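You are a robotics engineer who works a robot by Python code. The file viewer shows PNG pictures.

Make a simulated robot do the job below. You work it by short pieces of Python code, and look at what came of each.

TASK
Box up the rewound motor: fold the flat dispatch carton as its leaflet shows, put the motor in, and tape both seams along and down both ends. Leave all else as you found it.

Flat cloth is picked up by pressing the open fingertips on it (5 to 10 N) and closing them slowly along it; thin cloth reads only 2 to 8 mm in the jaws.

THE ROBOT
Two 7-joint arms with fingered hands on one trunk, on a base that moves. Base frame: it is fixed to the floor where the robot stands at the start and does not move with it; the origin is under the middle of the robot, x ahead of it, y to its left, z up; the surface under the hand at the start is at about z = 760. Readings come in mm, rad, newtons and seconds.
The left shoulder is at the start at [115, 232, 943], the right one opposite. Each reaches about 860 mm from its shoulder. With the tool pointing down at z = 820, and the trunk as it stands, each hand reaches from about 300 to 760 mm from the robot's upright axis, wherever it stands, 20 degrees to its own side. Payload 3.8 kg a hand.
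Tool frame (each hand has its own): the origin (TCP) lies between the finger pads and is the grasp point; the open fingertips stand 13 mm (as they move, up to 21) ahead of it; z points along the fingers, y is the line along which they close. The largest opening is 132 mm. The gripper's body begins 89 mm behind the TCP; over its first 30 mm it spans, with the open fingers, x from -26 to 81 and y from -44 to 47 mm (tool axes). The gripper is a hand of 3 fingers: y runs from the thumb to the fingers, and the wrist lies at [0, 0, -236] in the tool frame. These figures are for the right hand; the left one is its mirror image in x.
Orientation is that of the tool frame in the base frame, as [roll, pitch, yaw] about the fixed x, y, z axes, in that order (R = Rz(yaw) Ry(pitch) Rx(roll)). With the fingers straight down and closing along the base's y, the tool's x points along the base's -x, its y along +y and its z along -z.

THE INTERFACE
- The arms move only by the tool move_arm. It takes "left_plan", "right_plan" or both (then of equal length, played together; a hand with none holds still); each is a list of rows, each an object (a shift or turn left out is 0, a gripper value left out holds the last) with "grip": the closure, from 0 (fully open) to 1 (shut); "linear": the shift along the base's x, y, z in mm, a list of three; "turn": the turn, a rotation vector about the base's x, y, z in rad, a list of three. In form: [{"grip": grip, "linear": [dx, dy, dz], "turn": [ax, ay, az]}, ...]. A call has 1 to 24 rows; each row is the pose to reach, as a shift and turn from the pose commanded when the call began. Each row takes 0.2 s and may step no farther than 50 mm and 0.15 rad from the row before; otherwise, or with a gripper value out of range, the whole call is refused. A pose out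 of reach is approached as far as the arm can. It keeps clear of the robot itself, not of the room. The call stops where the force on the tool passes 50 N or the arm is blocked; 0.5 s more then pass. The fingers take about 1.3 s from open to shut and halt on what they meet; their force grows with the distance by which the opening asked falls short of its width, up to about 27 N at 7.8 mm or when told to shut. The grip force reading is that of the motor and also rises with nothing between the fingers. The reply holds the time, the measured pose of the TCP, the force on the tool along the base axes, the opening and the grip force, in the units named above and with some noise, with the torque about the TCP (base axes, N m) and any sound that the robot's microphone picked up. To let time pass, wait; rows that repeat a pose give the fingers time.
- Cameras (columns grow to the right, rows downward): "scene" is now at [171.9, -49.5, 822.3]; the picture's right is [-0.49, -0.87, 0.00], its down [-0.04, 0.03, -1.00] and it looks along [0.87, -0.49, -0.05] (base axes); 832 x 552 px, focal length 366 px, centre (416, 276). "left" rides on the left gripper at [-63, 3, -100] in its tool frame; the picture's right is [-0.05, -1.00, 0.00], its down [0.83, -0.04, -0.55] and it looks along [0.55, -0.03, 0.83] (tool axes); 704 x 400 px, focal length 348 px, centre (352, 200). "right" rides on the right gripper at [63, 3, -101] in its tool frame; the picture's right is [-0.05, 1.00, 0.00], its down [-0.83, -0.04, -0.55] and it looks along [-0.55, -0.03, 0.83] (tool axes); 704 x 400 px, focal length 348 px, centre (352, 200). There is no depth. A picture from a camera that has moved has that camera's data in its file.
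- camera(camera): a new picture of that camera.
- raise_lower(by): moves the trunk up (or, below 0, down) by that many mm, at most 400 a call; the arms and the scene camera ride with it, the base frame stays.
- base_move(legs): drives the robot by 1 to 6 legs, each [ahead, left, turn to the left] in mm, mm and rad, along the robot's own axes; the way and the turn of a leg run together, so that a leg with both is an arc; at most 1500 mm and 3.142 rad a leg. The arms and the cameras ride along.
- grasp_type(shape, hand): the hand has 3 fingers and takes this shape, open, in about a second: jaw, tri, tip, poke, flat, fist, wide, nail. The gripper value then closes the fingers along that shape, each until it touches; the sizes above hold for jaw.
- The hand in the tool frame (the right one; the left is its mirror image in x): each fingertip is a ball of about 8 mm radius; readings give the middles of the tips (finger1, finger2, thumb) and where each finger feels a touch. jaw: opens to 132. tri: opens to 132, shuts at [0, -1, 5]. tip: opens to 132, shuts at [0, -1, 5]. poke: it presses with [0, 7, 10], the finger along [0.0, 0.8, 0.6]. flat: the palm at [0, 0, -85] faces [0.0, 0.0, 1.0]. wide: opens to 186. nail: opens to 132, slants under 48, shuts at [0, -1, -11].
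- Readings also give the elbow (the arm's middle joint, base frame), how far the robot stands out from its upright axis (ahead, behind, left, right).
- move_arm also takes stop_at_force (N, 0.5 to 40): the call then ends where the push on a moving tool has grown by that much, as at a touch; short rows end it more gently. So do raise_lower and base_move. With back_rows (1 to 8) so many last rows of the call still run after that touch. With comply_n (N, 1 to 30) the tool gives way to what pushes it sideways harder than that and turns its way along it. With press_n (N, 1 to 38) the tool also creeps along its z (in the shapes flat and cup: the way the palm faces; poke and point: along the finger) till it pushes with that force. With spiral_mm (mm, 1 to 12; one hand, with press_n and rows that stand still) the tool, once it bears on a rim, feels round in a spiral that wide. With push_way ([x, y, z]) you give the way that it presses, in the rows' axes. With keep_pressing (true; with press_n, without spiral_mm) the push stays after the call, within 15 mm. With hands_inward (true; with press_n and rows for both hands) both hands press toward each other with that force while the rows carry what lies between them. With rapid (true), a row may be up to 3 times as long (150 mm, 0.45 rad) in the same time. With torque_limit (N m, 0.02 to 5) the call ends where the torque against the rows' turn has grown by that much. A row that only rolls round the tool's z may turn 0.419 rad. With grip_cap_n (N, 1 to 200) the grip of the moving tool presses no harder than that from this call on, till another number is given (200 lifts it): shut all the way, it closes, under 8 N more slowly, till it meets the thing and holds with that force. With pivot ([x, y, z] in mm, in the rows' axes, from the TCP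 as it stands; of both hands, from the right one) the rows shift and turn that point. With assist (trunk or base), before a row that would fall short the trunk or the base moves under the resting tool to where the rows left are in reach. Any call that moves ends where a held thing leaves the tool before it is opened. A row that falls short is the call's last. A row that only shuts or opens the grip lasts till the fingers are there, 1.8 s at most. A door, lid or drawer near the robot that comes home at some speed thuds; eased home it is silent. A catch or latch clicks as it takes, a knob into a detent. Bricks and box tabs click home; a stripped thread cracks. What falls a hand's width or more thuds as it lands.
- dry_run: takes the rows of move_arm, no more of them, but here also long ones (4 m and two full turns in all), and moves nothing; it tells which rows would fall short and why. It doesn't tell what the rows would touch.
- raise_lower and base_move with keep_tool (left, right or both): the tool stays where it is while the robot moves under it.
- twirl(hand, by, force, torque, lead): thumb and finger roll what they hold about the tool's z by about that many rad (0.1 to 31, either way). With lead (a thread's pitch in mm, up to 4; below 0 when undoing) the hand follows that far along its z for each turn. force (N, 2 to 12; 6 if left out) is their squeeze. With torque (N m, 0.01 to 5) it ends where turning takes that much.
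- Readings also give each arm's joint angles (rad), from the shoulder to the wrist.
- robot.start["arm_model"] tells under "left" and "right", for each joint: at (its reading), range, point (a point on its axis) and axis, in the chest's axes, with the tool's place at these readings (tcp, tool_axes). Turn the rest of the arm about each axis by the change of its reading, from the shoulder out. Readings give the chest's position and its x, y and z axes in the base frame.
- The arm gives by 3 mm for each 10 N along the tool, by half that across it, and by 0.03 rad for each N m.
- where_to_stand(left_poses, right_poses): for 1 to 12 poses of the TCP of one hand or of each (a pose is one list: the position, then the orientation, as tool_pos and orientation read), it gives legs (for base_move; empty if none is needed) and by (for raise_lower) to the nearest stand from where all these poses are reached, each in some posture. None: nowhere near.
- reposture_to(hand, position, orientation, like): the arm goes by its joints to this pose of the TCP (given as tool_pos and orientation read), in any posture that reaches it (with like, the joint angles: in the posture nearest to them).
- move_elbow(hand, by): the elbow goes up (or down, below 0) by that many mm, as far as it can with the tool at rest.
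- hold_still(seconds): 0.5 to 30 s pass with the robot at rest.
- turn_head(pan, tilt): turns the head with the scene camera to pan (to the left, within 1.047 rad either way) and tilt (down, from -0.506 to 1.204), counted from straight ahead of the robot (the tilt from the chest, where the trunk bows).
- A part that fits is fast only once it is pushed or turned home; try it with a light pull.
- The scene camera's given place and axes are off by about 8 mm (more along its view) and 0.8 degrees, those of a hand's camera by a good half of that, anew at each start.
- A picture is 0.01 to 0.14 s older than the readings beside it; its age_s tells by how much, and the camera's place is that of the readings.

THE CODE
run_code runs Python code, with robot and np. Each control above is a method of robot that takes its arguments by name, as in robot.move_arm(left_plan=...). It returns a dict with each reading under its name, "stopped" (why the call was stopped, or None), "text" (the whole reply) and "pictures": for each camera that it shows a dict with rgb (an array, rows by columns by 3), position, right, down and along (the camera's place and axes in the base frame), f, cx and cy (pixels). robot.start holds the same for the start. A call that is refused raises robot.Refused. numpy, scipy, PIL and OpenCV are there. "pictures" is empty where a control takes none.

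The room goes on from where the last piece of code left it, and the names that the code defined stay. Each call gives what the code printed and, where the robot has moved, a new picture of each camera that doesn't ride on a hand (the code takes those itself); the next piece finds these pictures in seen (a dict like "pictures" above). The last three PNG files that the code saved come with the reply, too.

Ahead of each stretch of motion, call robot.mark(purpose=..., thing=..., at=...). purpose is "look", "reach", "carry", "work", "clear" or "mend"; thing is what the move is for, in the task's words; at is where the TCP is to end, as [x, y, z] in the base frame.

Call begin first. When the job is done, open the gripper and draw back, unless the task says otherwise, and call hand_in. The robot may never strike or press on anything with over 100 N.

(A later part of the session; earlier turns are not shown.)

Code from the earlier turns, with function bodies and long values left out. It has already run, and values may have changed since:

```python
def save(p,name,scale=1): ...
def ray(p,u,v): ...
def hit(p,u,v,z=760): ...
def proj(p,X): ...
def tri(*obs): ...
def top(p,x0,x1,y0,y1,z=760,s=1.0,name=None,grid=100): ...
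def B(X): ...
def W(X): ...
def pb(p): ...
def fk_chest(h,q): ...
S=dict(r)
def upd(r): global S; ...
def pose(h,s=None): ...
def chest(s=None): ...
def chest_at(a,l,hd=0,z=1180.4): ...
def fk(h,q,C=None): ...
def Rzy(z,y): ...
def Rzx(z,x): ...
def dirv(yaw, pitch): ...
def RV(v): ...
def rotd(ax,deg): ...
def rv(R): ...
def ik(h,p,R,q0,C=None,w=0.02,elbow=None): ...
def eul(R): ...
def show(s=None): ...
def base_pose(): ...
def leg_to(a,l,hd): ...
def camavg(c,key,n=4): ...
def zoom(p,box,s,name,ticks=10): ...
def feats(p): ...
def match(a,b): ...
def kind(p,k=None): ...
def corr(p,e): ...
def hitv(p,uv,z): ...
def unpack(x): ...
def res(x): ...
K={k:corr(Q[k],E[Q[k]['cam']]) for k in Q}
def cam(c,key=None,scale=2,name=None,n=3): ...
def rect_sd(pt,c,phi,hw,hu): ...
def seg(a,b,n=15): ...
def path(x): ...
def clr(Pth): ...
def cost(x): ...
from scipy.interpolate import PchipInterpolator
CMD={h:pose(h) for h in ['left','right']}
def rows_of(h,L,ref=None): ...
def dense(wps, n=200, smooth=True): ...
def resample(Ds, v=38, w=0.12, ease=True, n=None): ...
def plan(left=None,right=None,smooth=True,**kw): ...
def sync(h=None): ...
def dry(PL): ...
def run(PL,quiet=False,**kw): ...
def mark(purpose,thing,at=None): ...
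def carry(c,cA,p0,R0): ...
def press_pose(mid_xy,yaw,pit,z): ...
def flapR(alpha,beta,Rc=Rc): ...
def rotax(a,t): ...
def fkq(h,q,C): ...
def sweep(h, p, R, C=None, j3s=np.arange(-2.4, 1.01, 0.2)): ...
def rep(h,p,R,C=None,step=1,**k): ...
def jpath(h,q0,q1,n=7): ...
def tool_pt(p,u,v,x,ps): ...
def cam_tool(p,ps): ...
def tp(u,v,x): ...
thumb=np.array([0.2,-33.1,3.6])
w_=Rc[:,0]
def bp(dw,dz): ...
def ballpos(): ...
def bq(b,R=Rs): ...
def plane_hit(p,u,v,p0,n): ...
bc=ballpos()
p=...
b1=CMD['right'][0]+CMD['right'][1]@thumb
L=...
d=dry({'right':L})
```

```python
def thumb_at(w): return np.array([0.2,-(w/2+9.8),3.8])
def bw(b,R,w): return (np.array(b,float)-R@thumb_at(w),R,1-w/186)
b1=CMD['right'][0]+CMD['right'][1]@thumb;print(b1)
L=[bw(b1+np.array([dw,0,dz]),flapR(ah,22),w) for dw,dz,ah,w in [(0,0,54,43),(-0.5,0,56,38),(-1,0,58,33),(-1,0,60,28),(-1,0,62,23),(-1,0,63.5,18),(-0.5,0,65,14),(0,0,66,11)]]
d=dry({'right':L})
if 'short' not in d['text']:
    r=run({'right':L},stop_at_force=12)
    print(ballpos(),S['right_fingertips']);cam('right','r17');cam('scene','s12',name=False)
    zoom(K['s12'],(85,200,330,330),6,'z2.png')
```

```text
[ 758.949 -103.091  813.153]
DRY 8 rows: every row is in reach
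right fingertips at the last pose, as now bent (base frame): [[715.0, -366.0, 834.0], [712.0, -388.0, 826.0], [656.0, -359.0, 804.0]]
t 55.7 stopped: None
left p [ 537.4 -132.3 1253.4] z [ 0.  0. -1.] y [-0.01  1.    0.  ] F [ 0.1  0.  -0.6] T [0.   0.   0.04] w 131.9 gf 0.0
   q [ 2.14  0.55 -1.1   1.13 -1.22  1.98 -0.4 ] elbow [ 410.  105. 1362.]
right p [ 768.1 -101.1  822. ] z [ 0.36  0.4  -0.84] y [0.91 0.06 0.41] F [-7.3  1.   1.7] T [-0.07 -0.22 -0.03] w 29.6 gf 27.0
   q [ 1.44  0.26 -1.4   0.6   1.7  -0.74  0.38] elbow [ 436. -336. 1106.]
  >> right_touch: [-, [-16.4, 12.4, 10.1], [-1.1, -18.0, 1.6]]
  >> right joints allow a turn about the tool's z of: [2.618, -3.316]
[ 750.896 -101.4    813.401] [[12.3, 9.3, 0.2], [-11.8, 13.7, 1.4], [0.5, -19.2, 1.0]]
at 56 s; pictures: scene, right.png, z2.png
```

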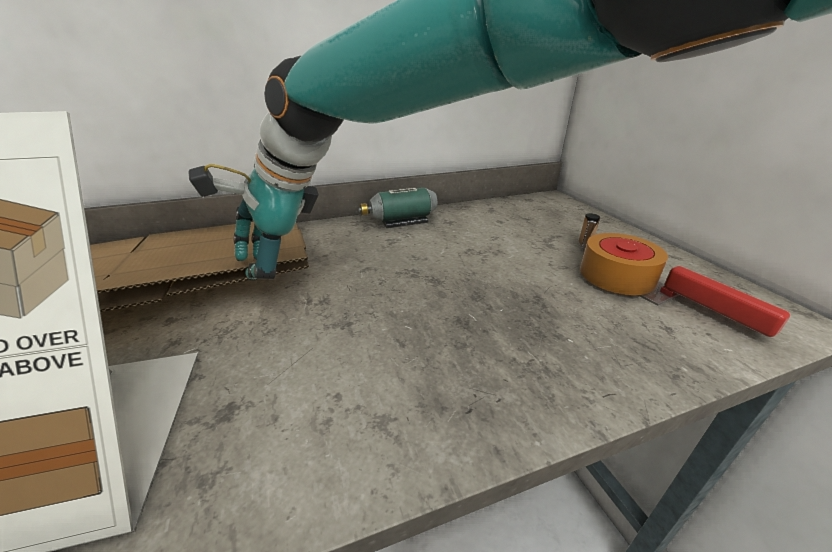

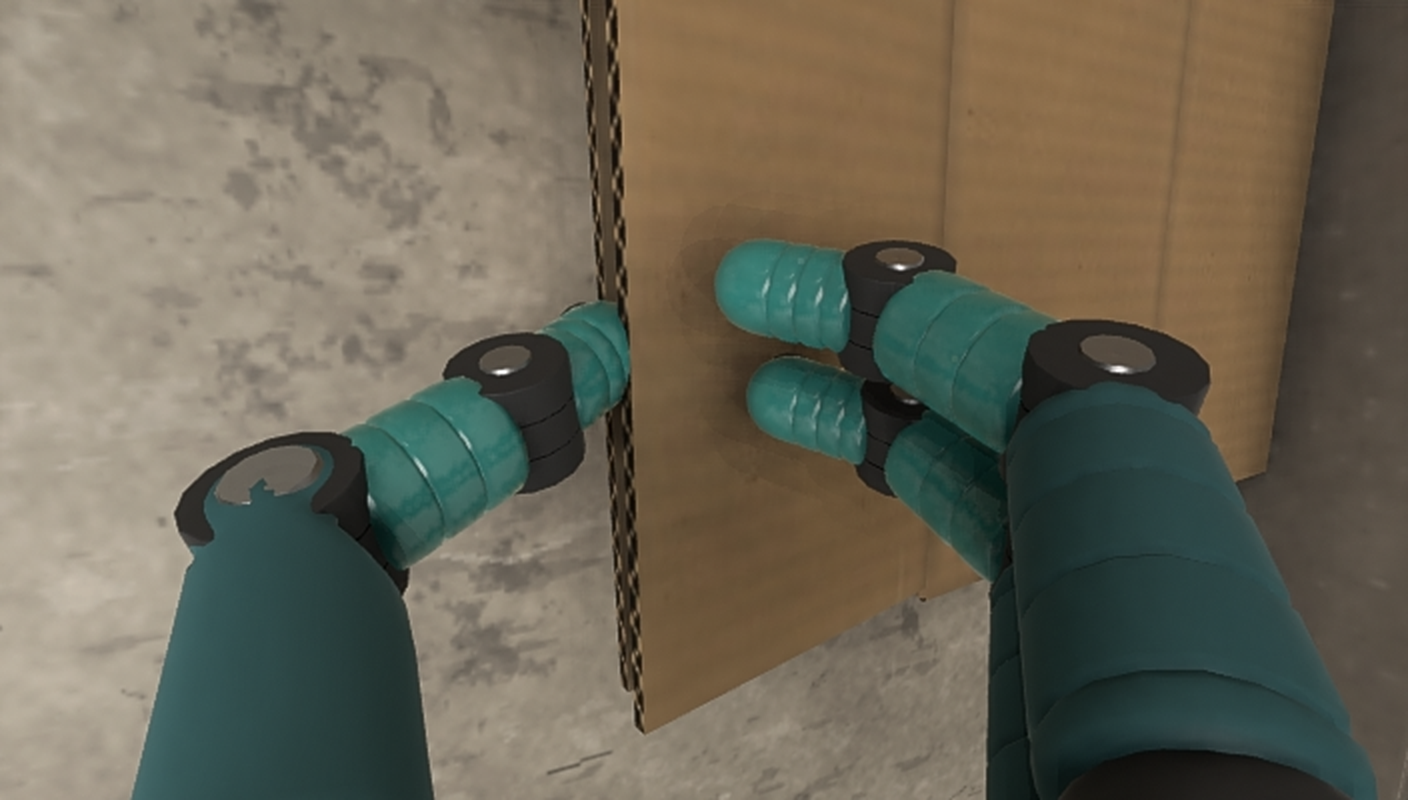

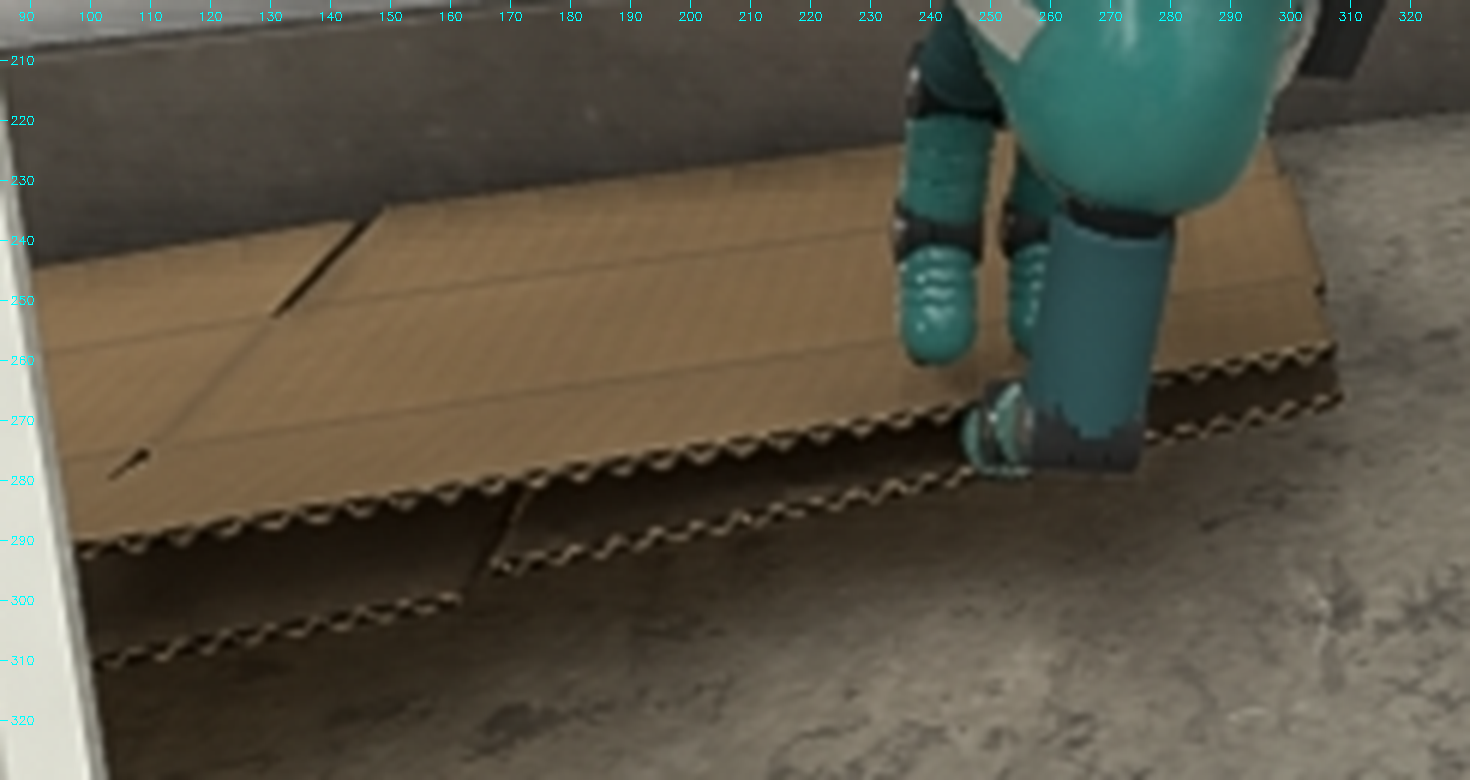

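```python
p0,R0=CMD['right']
r=run({'right':[(p0+[-2,0,0],R0),(p0+[-4,0,0],R0),(p0+[-6,0,0],R0)]})
print(ballpos(),S['right_fingertips']);cam('right','r18');cam('scene','s13',name=False)
zoom(K['s13'],(85,200,330,330),6,'z2.png')
```

```text
t 57.5 stopped: None
left p [ 538.7 -132.7 1253.3] z [ 0.  0. -1.] y [-0.01  1.    0.  ] F [-0.2  0.5  1.3] T [-0.02  0.   -0.01] w 131.9 gf 0.0
   q [ 2.14  0.55 -1.1   1.13 -1.22  1.98 -0.4 ] elbow [ 410.  105. 1362.]
right p [ 764.5 -105.4  822.7] z [ 0.36  0.39 -0.84] y [0.91 0.06 0.42] F [-0.5  0.7 -0.5] T [-0.08 -0.31  0.05] w 28.1 gf 27.4
   q [ 1.44  0.31 -1.42  0.69  1.66 -0.72  0.46] elbow [ 438. -353. 1106.]
  >> right_touch: [-, [-16.5, 15.1, 10.9], [-0.4, -11.4, 0.0]]
  >> right joints allow a turn about the tool's z of: [2.618, -3.316]
[ 750.326 -106.922  816.75 ] [[12.3, 9.3, 0.2], [-11.7, 16.9, 1.7], [-0.4, -15.4, -0.7]]
at 57 s; pictures: scene, right.png, z2.png
```

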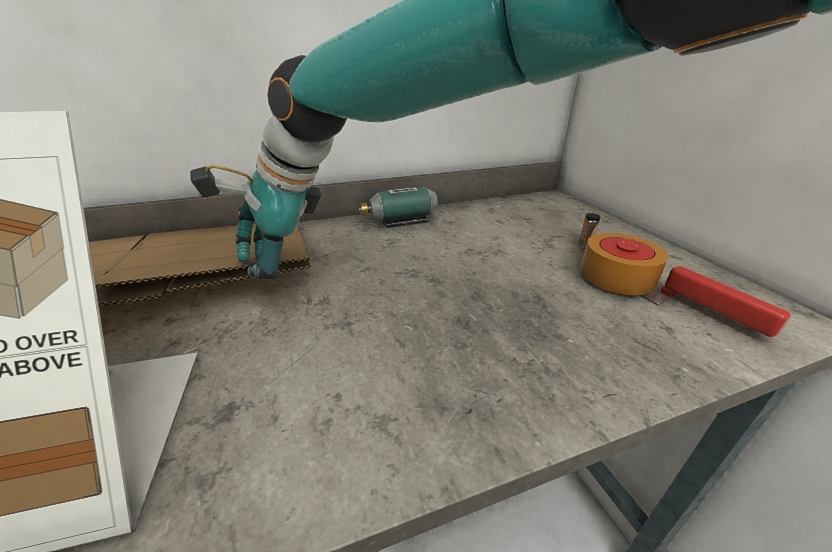

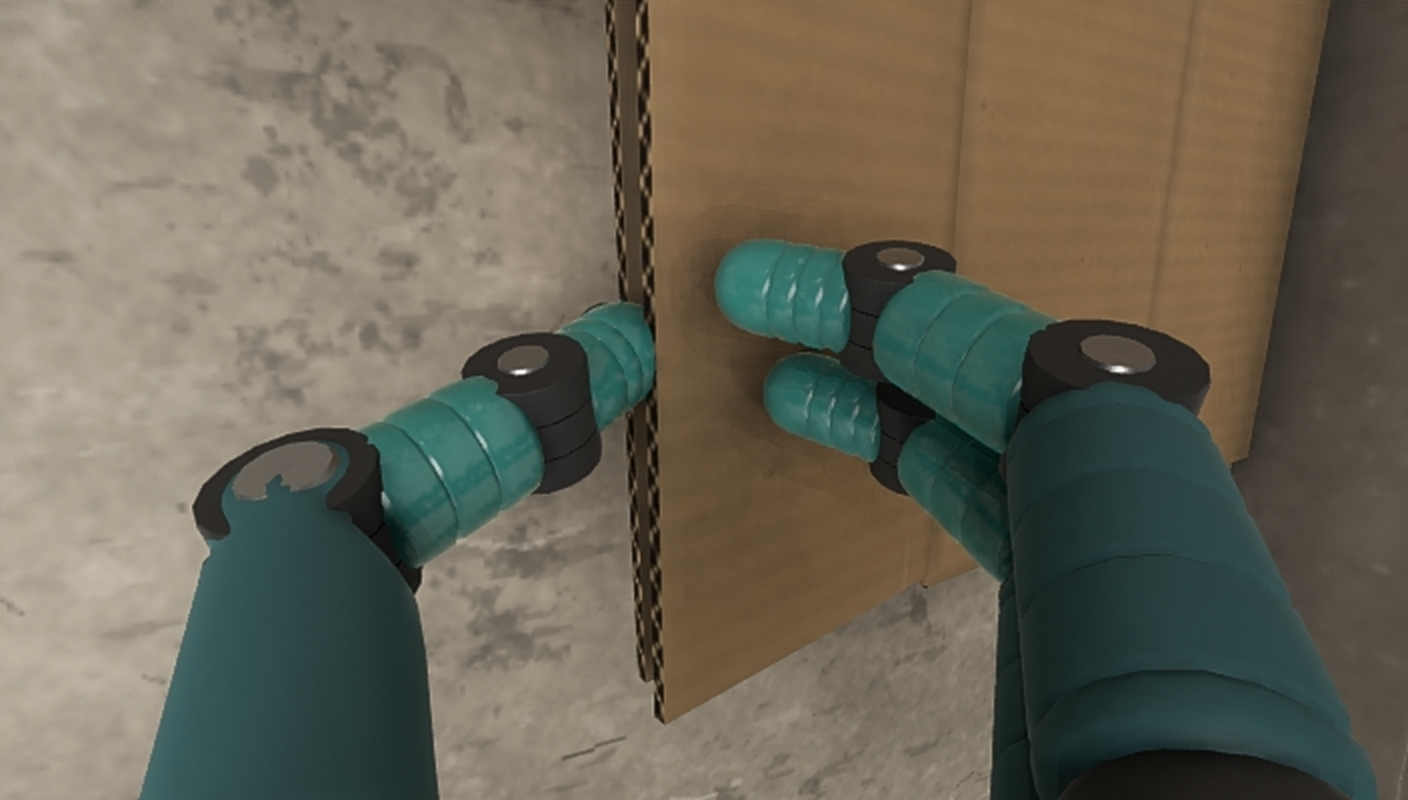

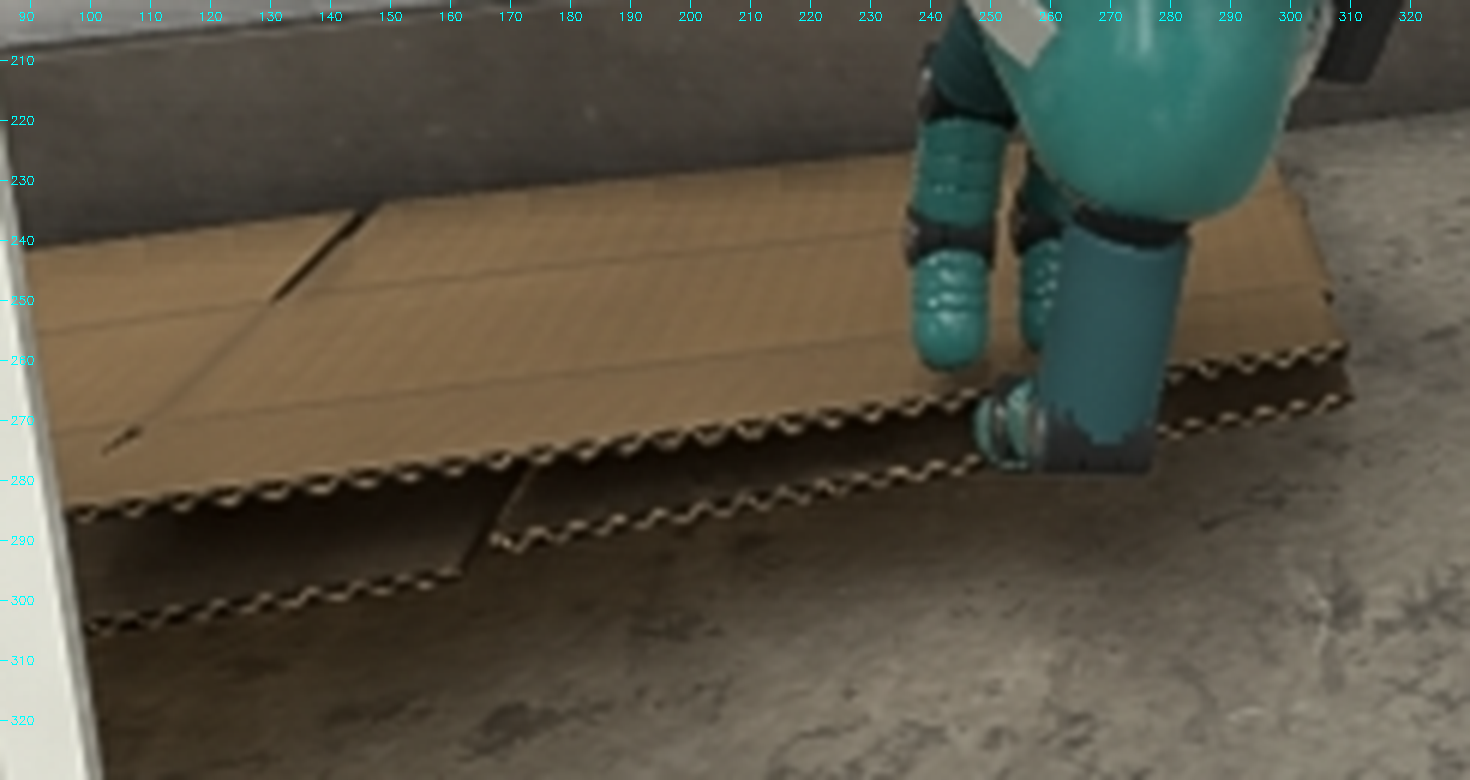

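```python
off=CMD['right'][0]-pose('right')[0];print(off)
r=upd(robot.raise_lower(by=-70,keep_tool='right'));show();print(chest());sync()
print(ballpos(),S['right_fingertips']);cam('right','r19')
bc=ballpos();th=np.array(S['right_fingertips'][2])
for ah,be in [(75,15),(82,8),(82,0)]:
    R=flapR(ah,be,np.eye(3));p=bc+[0,0,12]-R@[0,-22,1];print(ah,be,p-236*R[:,2]);dry({'right':[(p,R)]})
```

```text
[ 1.129  1.49  -0.174]
t 59.3 stopped: None
left p [ 538.3 -132.7 1184.1] z [ 0.01 -0.   -1.  ] y [-0.01  1.   -0.  ] F [ 0.1  0.1 -0.6] T [ 0.02 -0.   -0.02] w 131.9 gf 0.0
   q [ 2.37  0.66 -1.05  1.35 -1.18  2.   -0.2 ] elbow [ 458.  123. 1284.]
right p [ 766.1 -103.9  823.1] z [ 0.37  0.39 -0.84] y [0.91 0.06 0.42] F [-0.5  0.1  1. ] T [-0.1 -0.3  0. ] w 28.7 gf 27.1
   q [ 1.82  0.65 -1.51  1.24  1.48 -0.76  0.9 ] elbow [ 495. -419. 1098.]
  >> right_touch: [-, [-16.0, 15.8, 11.2], [0.4, -11.5, -0.5]]
(array([ 128.005, -129.351, 1113.6  ]), array([[ 0.926, -0.006,  0.377],
       [ 0.005,  1.   ,  0.002],
       [-0.377,  0.   ,  0.926]]))
[ 752.66  -104.791  816.631] [[12.3, 9.3, 0.2], [-11.9, 17.8, 2.0], [-0.1, -14.9, 0.2]]
75 15 [ 714.661 -166.131 1055.449]
DRY 1 rows: every row is in reach
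right fingertips at the last pose, as now bent (base frame): [[697.0, -364.0, 839.0], [699.0, -389.0, 834.0], [672.0, -366.0, 831.0]]
82 8 [ 741.783 -137.775 1064.103]
DRY 1 rows: every row is in reach
right fingertips at the last pose, as now bent (base frame): [[698.0, -364.0, 834.0], [699.0, -389.0, 830.0], [672.0, -366.0, 830.0]]
82 0 [ 741.462 -104.791 1066.387]
DRY 1 rows: every row is in reach
right fingertips at the last pose, as now bent (base frame): [[699.0, -364.0, 833.0], [699.0, -389.0, 832.0], [672.0, -366.0, 830.0]]
at 59 s; pictures: scene, right.png
```

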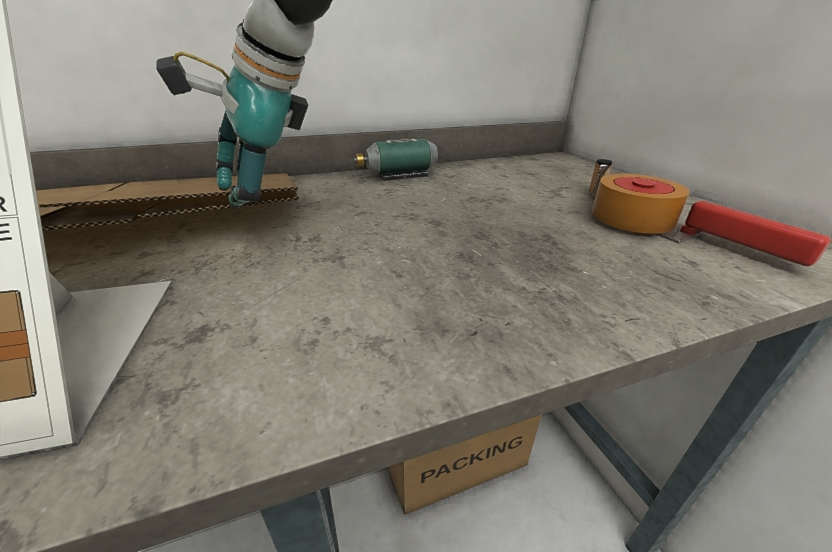

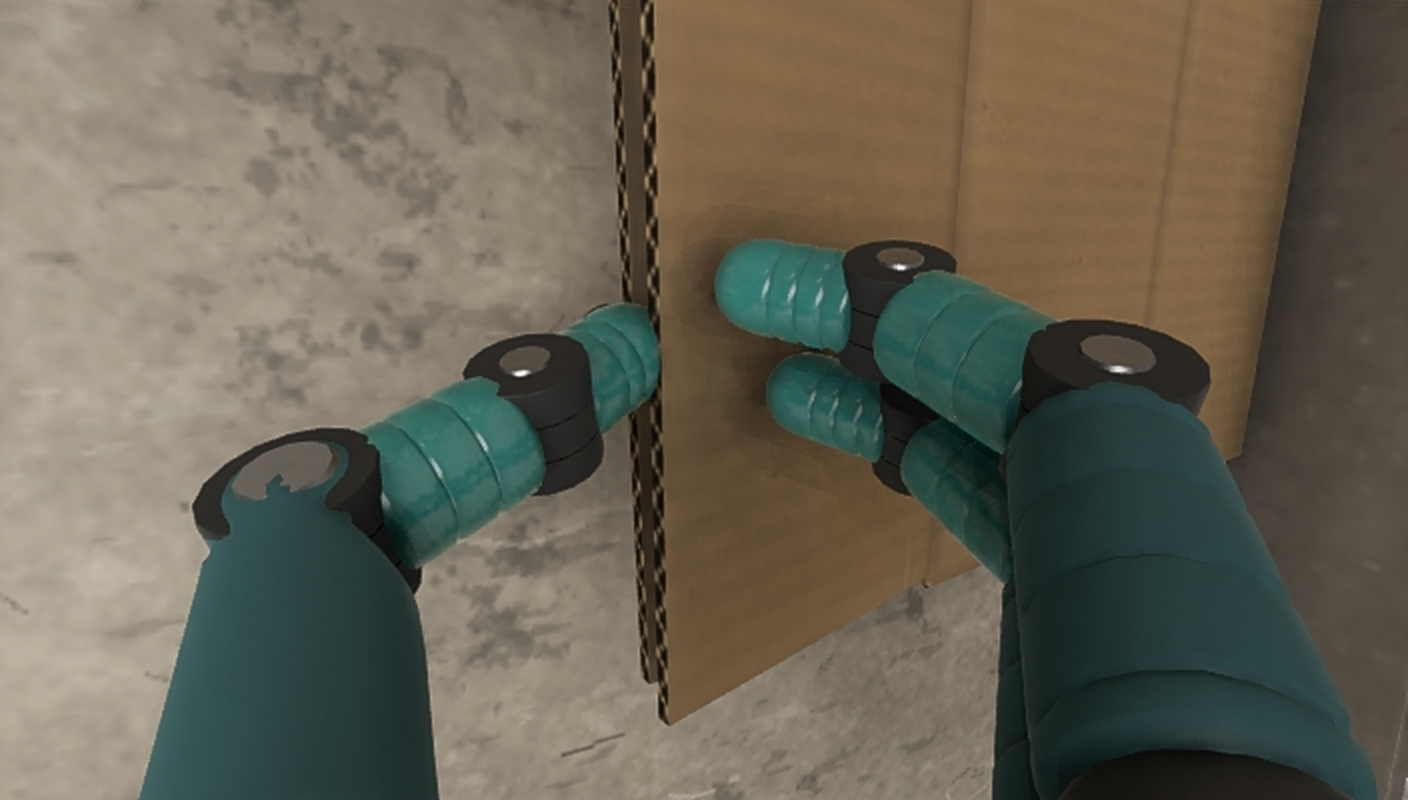

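```python
bc=ballpos();p0,R0=CMD['right'];R1=flapR(82,8,np.eye(3));L=[]
for s_ in np.linspace(0,1,7)[1:]:
    R=RV(s_*rv(R1@R0.T))@R0;t_=(R0.T@(bc-p0))*(1-s_)+np.array([0,-17,0.])*s_
    L.append((bc+np.array([6,0,12])*s_-R@t_,R))
r=run({'right':L},stop_at_force=10)
print(ballpos(),S['right_fingertips']);cam('right','r20');cam('scene','s14',name=False)
zoom(K['s14'],(30,130,330,260),5,'z2.png')
```

```text
t 61.0 stopped: None
left p [ 537.  -132.5 1183.7] z [ 0.01 -0.   -1.  ] y [-0.01  1.   -0.  ] F [0.1 0.8 0.2] T [-0.    0.01 -0.02] w 131.9 gf 0.1
   q [ 2.37  0.66 -1.05  1.35 -1.18  2.   -0.2 ] elbow [ 457.  123. 1282.]
right p [ 773.  -103.3  832.1] z [ 0.14  0.14 -0.98] y [ 0.99 -0.    0.14] F [-4.2  1.7  2. ] T [ 0.08 -0.46  0.23] w 21.7 gf 26.7
   q [ 1.92  0.28 -1.47  0.54  1.73 -1.24  0.64] elbow [ 489. -297. 1100.]
  >> right_touch: [[7.2, 4.8, 9.2], [-16.5, 12.1, 12.2], [0.1, -11.7, 0.0]]
  >> right joints allow a turn about the tool's z of: [2.269, -3.665]
[ 756.373 -103.092  826.763] [[11.8, 7.4, -0.3], [-11.4, 14.5, 3.2], [-0.2, -17.2, 3.0]]
at 61 s; pictures: scene, right.png, z2.png
```

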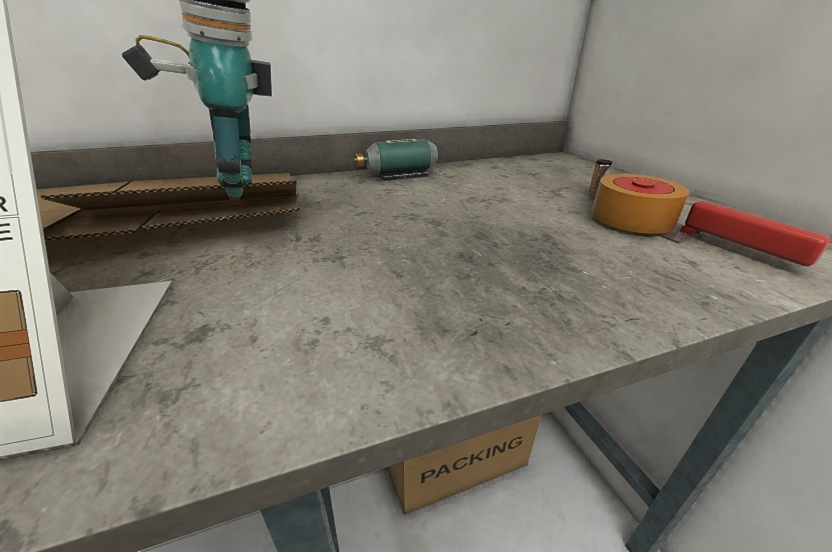

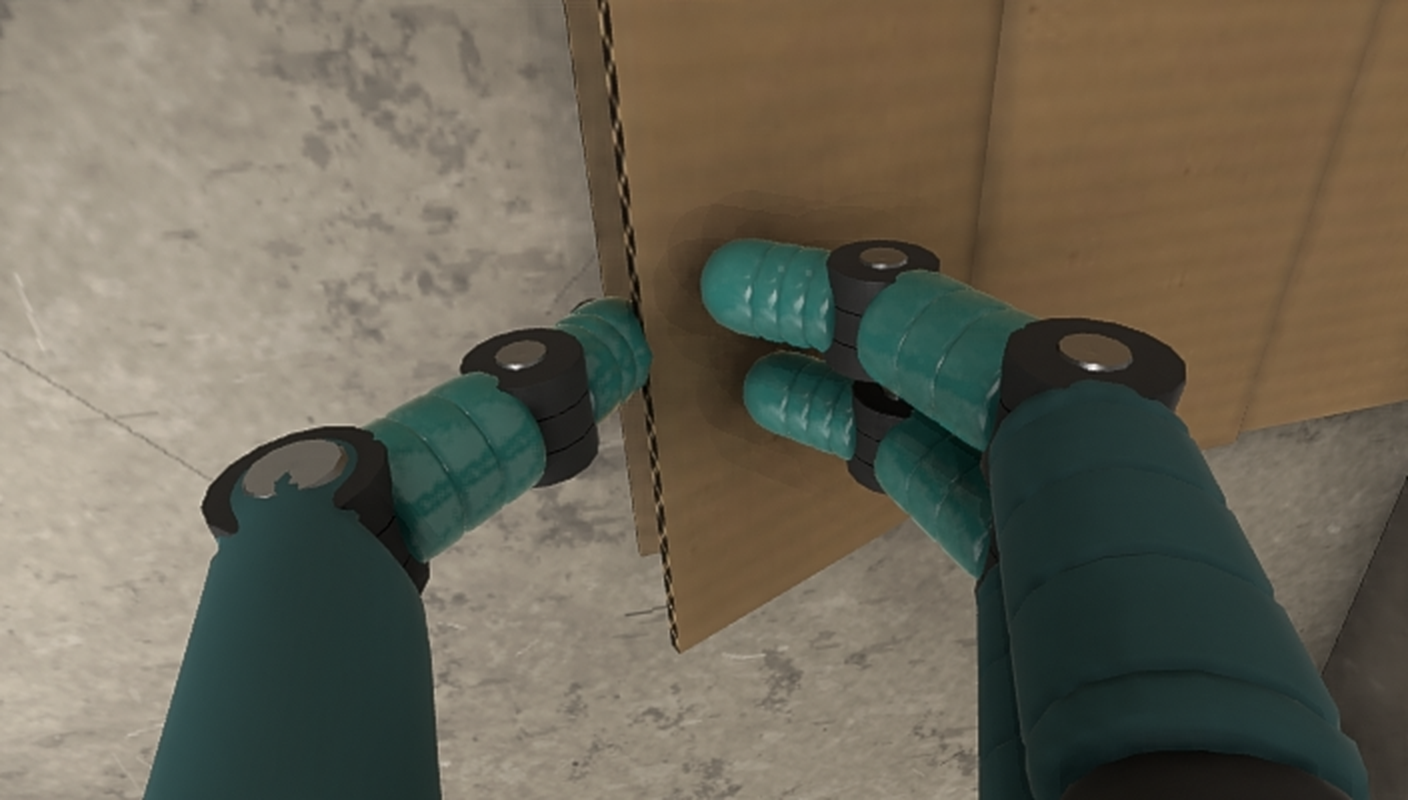

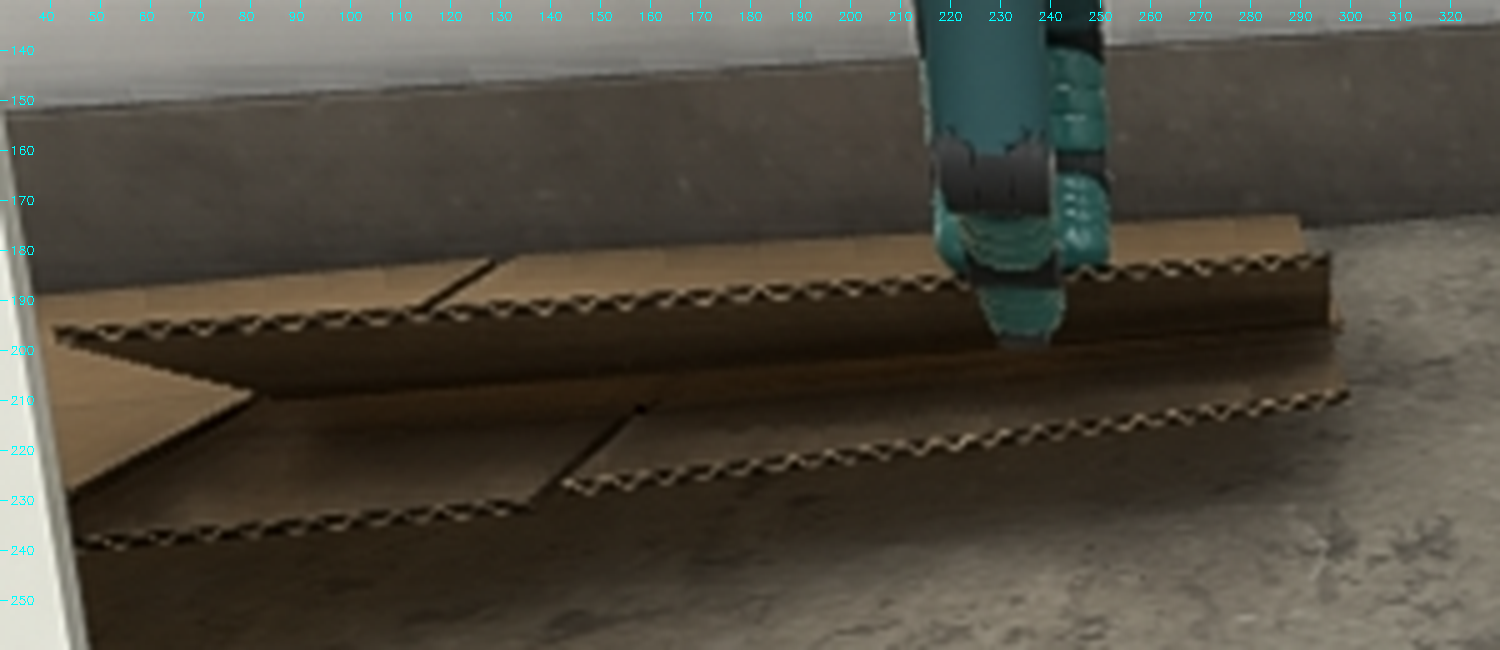

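```python
def thumb_at(w): return np.array([0.2,-(w/2+9.8),float(np.interp(w,[10,30,46],[0.5,2.5,3.8]))])
bc=np.array([757.5,-103,827.]);L=[]
for dw,dz,ah,be,w in [(3,-1,77,9,14),(7,-3,71,11,20),(11,-5,64,13,26),(15,-7,57,15,30),(19,-8,51,17,34),(23,-10,46,19,36),(27,-11,42,21,36),(31,-12,40,22,36)]:
    L.append(bw(bc+[dw,0,dz],flapR(ah,be,np.eye(3)),w))
d=dry({'right':L})
r=run({'right':L},stop_at_force=12)
print(ballpos(),S['right_fingertips']);cam('right','r21');cam('scene','s15',name=False)
zoom(K['s15'],(30,130,330,260),5,'z2.png')
```

```text
DRY 8 rows: every row is in reach
right fingertips at the last pose, as now bent (base frame): [[719.0, -372.0, 845.0], [724.0, -396.0, 843.0], [706.0, -378.0, 822.0]]
t 63.1 stopped: None
left p [ 537.4 -132.5 1183.5] z [ 0.01 -0.   -1.  ] y [-0.01  1.   -0.  ] F [ 0.7 -0.5 -0.5] T [0. 0. 0.] w 131.9 gf 0.0
   q [ 2.37  0.66 -1.04  1.35 -1.18  2.01 -0.2 ] elbow [ 455.  121. 1284.]
right p [ 801.5 -103.8  837.2] z [ 0.7   0.38 -0.61] y [ 0.66 -0.    0.75] F [-1.7  0.6  0.2] T [-0.01  0.01 -0.02] w 41.7 gf 0.0
   q [ 1.8   0.68 -1.62  1.41  0.62 -0.61  1.6 ] elbow [ 493. -433. 1088.]
  >> right_touch: [-, -, [0.8, -31.1, -18.5]]
  >> right joints allow a turn about the tool's z of: [3.142, -6.109]
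[ 783.82  -102.839  811.087] [[11.9, 25.7, 5.5], [-11.8, 25.8, 5.0], [-0.6, -31.3, 3.9]]
at 63 s; pictures: scene, right.png, z2.png
```

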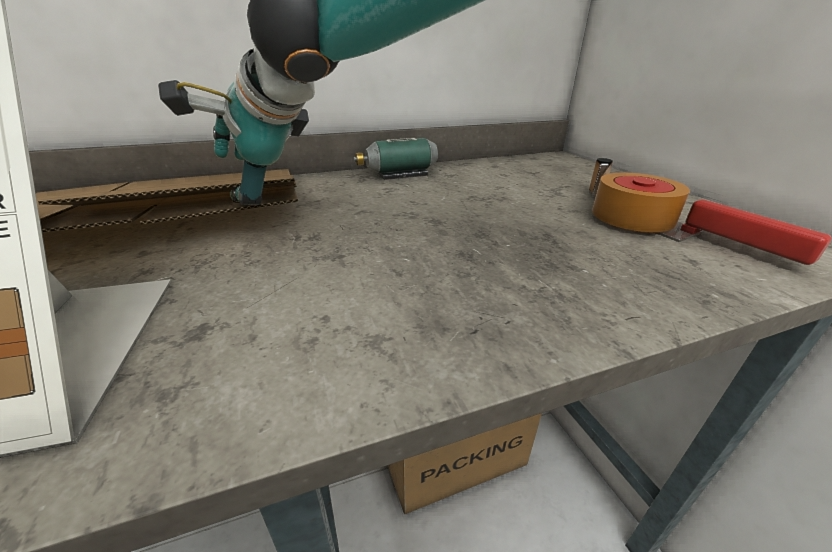

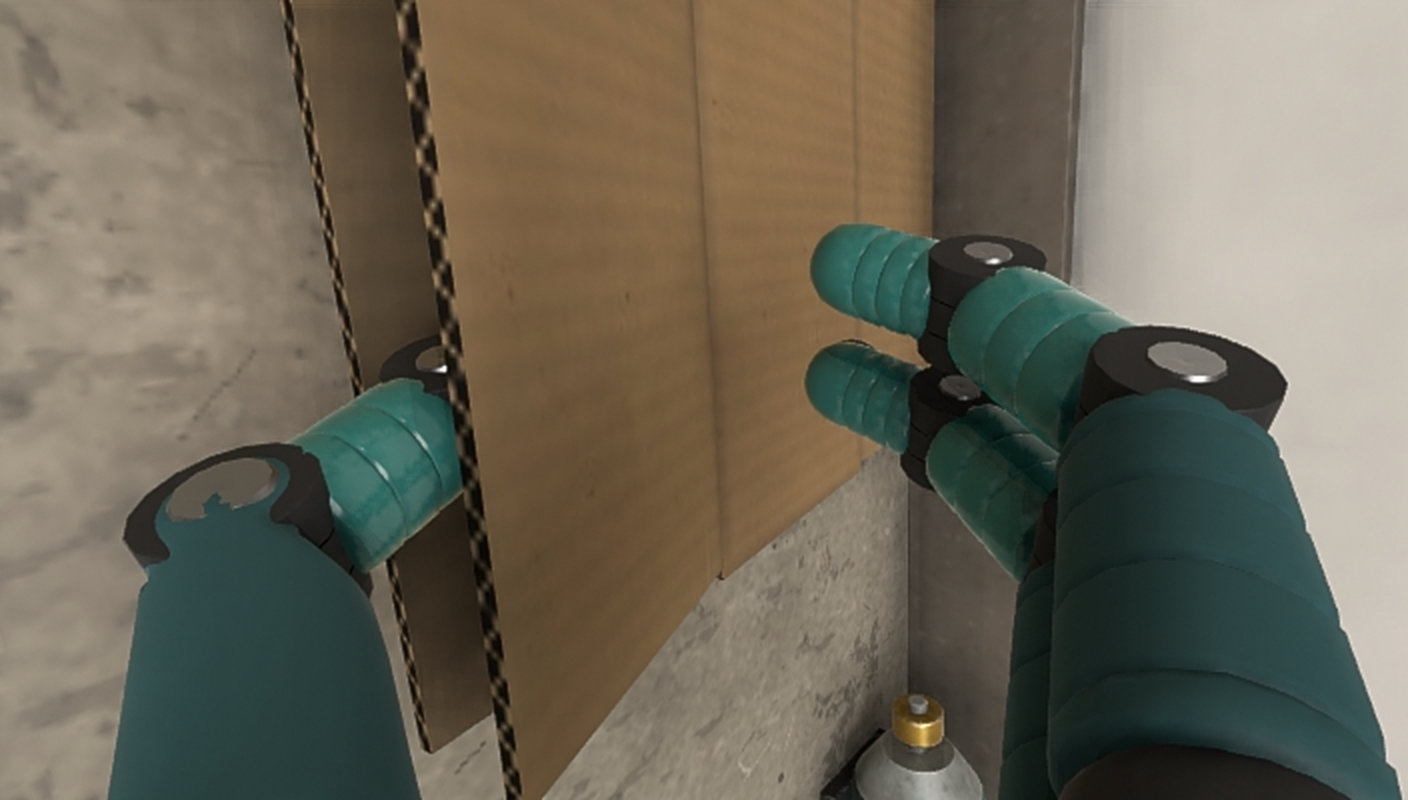

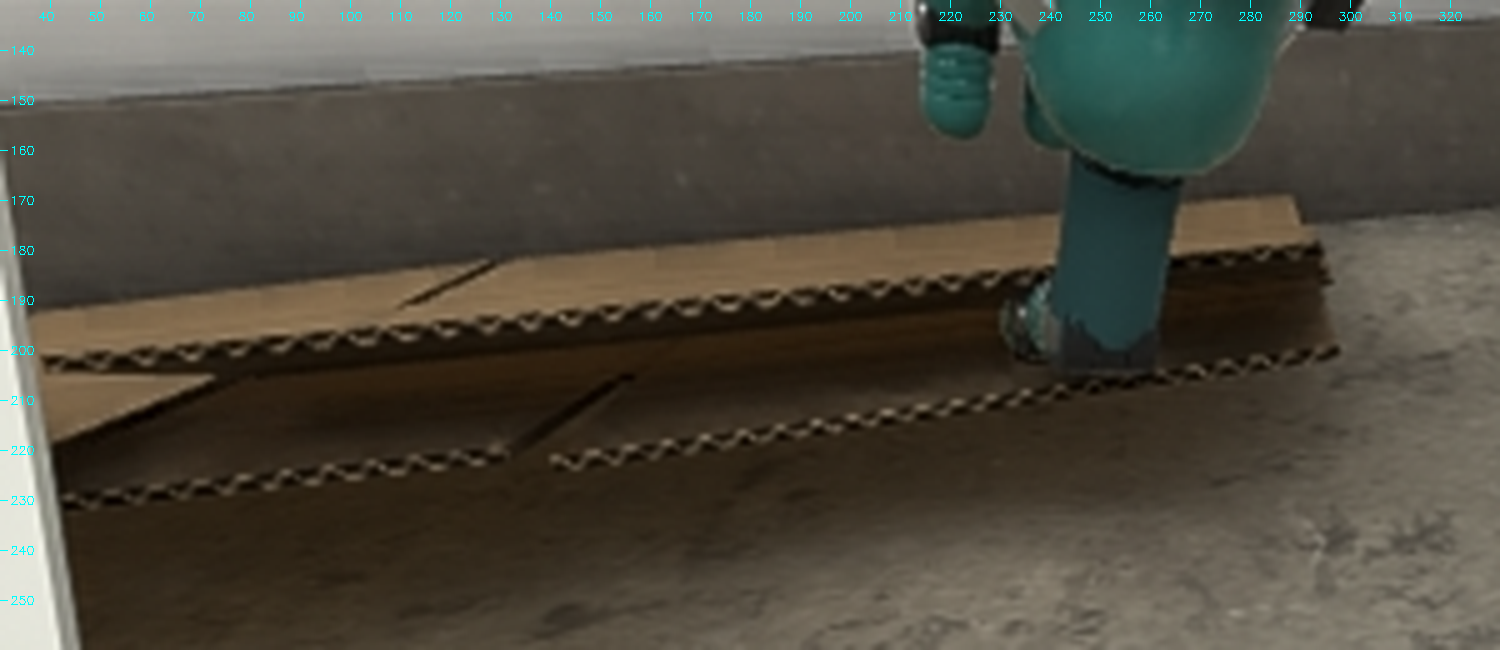

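```python
bc=np.array([787,-104,814.]);L=[]
for dw,dz,ah,w in [(0,0,39,28),(0,0,38,20),(0,0,37,12),(0,1,36,4),(0,1,36,0),(0,1,36,0)]:
    L.append(bw(bc+[dw,0,dz],flapR(ah,22,np.eye(3)),w))
mark("reach","flat carton's top flap",L[-1][0])
r=run({'right':L})
print(ballpos(),S['right_fingertips']);cam('right','r22');cam('scene','s16',name=False)
zoom(K['s16'],(30,130,330,260),5,'z2.png')
```

```text
t 65.5 stopped: None
left p [ 538.9 -132.1 1184.1] z [ 0.01 -0.   -1.  ] y [-0.01  1.   -0.  ] F [ 0.1 -0.3 -0.7] T [ 0.01 -0.02  0.  ] w 131.9 gf 0.1
   q [ 2.37  0.66 -1.04  1.34 -1.17  2.01 -0.2 ] elbow [ 457.  120. 1279.]
right p [ 791.4 -105.4  821.4] z [ 0.74  0.38 -0.55] y [0.6 0.  0.8] F [0.3 0.3 0.7] T [-0.02 -0.11  0.01] w 10.3 gf 26.8
   q [ 1.72  0.68 -1.58  1.47  0.38 -0.67  1.72] elbow [ 489. -437. 1063.]
  >> right_touch: [[10.7, -0.3, 4.1], [-12.6, 2.2, 4.4], [1.0, -4.9, 0.1]]
  >> right joints allow a turn about the tool's z of: [3.142, -6.109]
[ 786.514 -105.26   813.446] [[12.2, 3.8, 1.3], [-12.2, 6.7, 2.4], [-0.2, -9.3, 0.8]]
at 65 s; pictures: scene, right.png, z2.png
```

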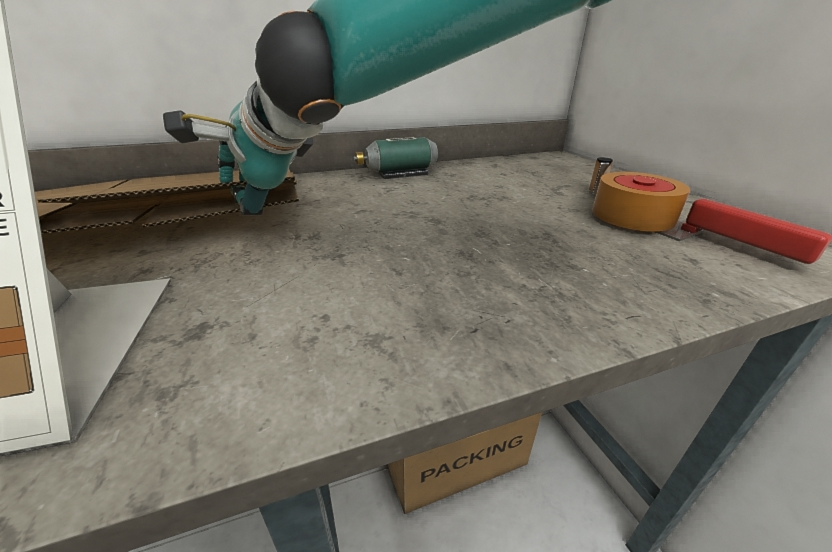

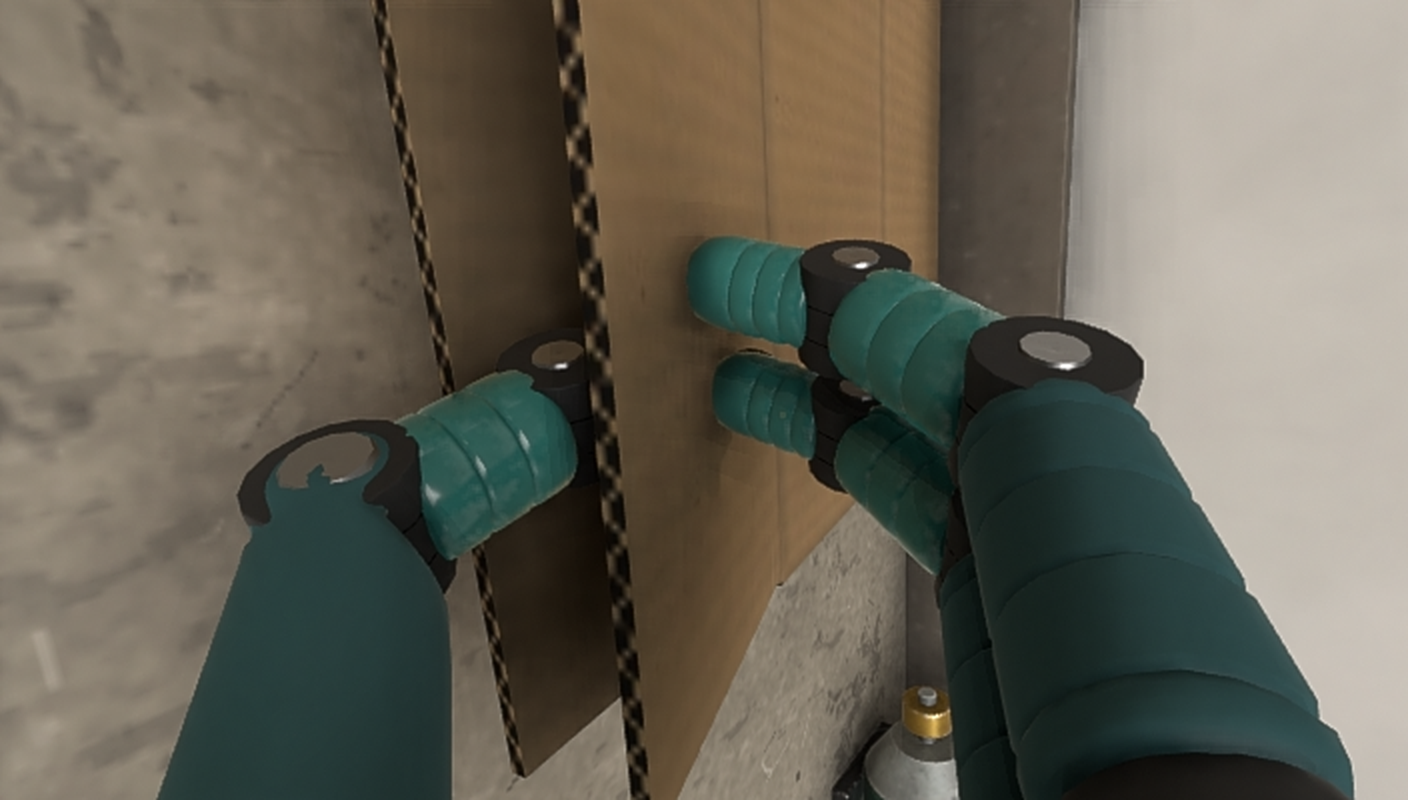

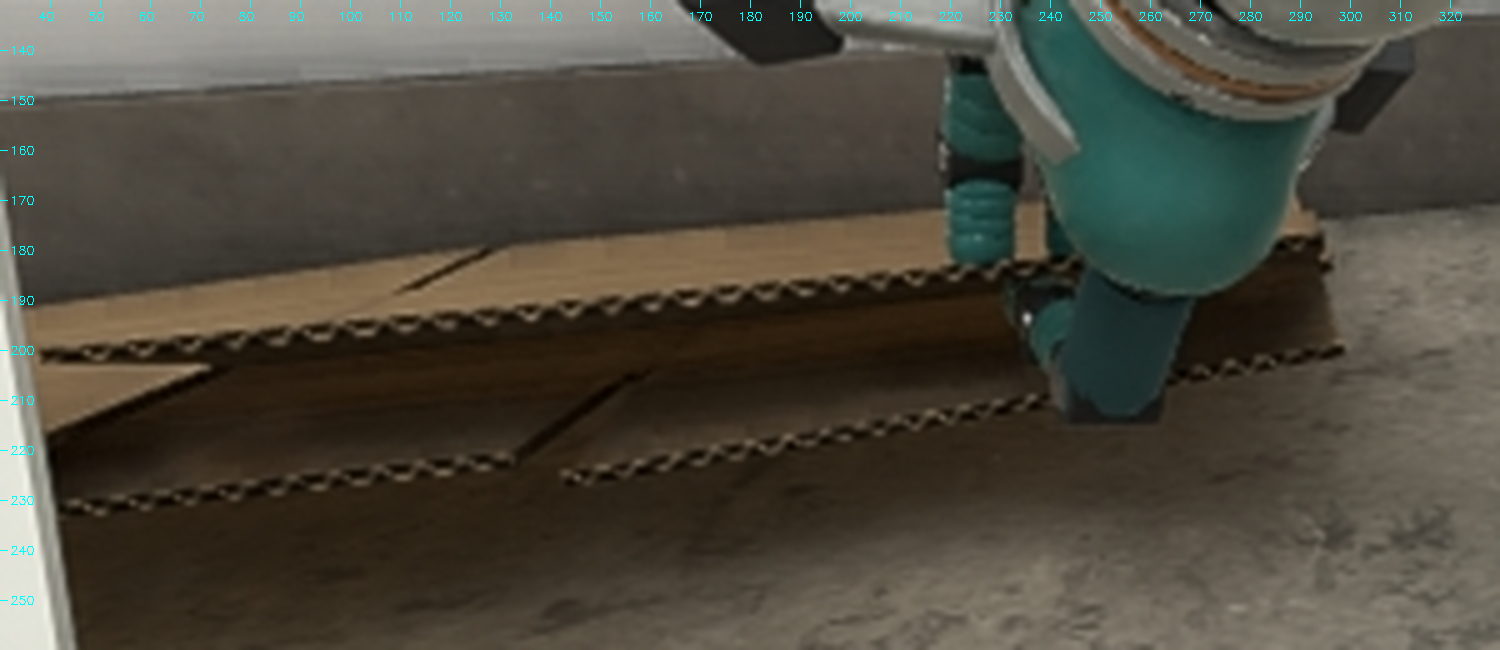

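```python
way=np.array([[897,37,0],[864,5,-6],[828,-95,-14],[795,-205,-20],[755,-298,-20],[722,-322,-18]])
tt=np.r_[0,np.cumsum(np.linalg.norm(np.diff(way,axis=0)*[1,1,3],axis=1))];tt/=tt[-1]
CP=PchipInterpolator(tt,way)(np.linspace(0,1,200));print(clr(CP)[::10].round(0))
p0,R0=CMD['right']
D=[carry(c,CP[0],p0,rotd([0,1,0],-7*min(1,i/25))@R0) for i,c in enumerate(CP)]
print([D[i][0].round(0) for i in (0,50,100,150,199)])
dry(resample({'right':D},v=25,w=0.08))
pl=resample({'right':D[:55]},v=16,w=0.06)
mark("carry","flat carton",D[54][0])
r=run(pl)
print(CP[54]);cam('scene','s17');cam('right','r23')
```

```text
[ 0.  5. 10. 13. 14. 16. 18. 19. 21. 23. 24. 26. 29. 31. 32. 32. 32. 30. 25. 22.]
[array([ 792., -104.,  823.]), array([ 715., -163.,  823.]), array([ 672., -247.,  823.]), array([ 635., -341.,  823.]), array([ 579., -424.,  823.])]
DRY 18 rows: every row is in reach
right fingertips at the last pose, as now bent (base frame): [[397.0, -592.0, 827.0], [392.0, -615.0, 824.0], [387.0, -598.0, 813.0]]
t 67.7 stopped: None
left p [ 539.  -132.1 1184. ] z [ 0.01 -0.   -1.  ] y [-0.01  1.   -0.  ] F [ 0.2 -0.5 -0.5] T [ 0.01 -0.03  0.03] w 131.9 gf 0.1
   q [ 2.37  0.66 -1.04  1.34 -1.17  2.01 -0.2 ] elbow [ 455.  120. 1281.]
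right p [ 710.4 -168.5  823. ] z [ 0.86  0.22 -0.46] y [ 0.49 -0.09  0.87] F [-0.1  0.1  0.3] T [0.01 0.   0.05] w 9.7 gf 27.2
   q [ 1.54  0.83 -1.53  1.91  0.03 -1.15  1.94] elbow [ 461. -497. 1036.]
  >> right_touch: [[10.3, -1.2, 3.9], [-12.2, 0.5, 4.6], [0.6, -4.3, 0.6]]
  >> right joints allow a turn about the tool's z of: [2.793, -5.934]
[841.095 -51.436 -11.112]
at 68 s; pictures: scene, scene.png, right.png
```

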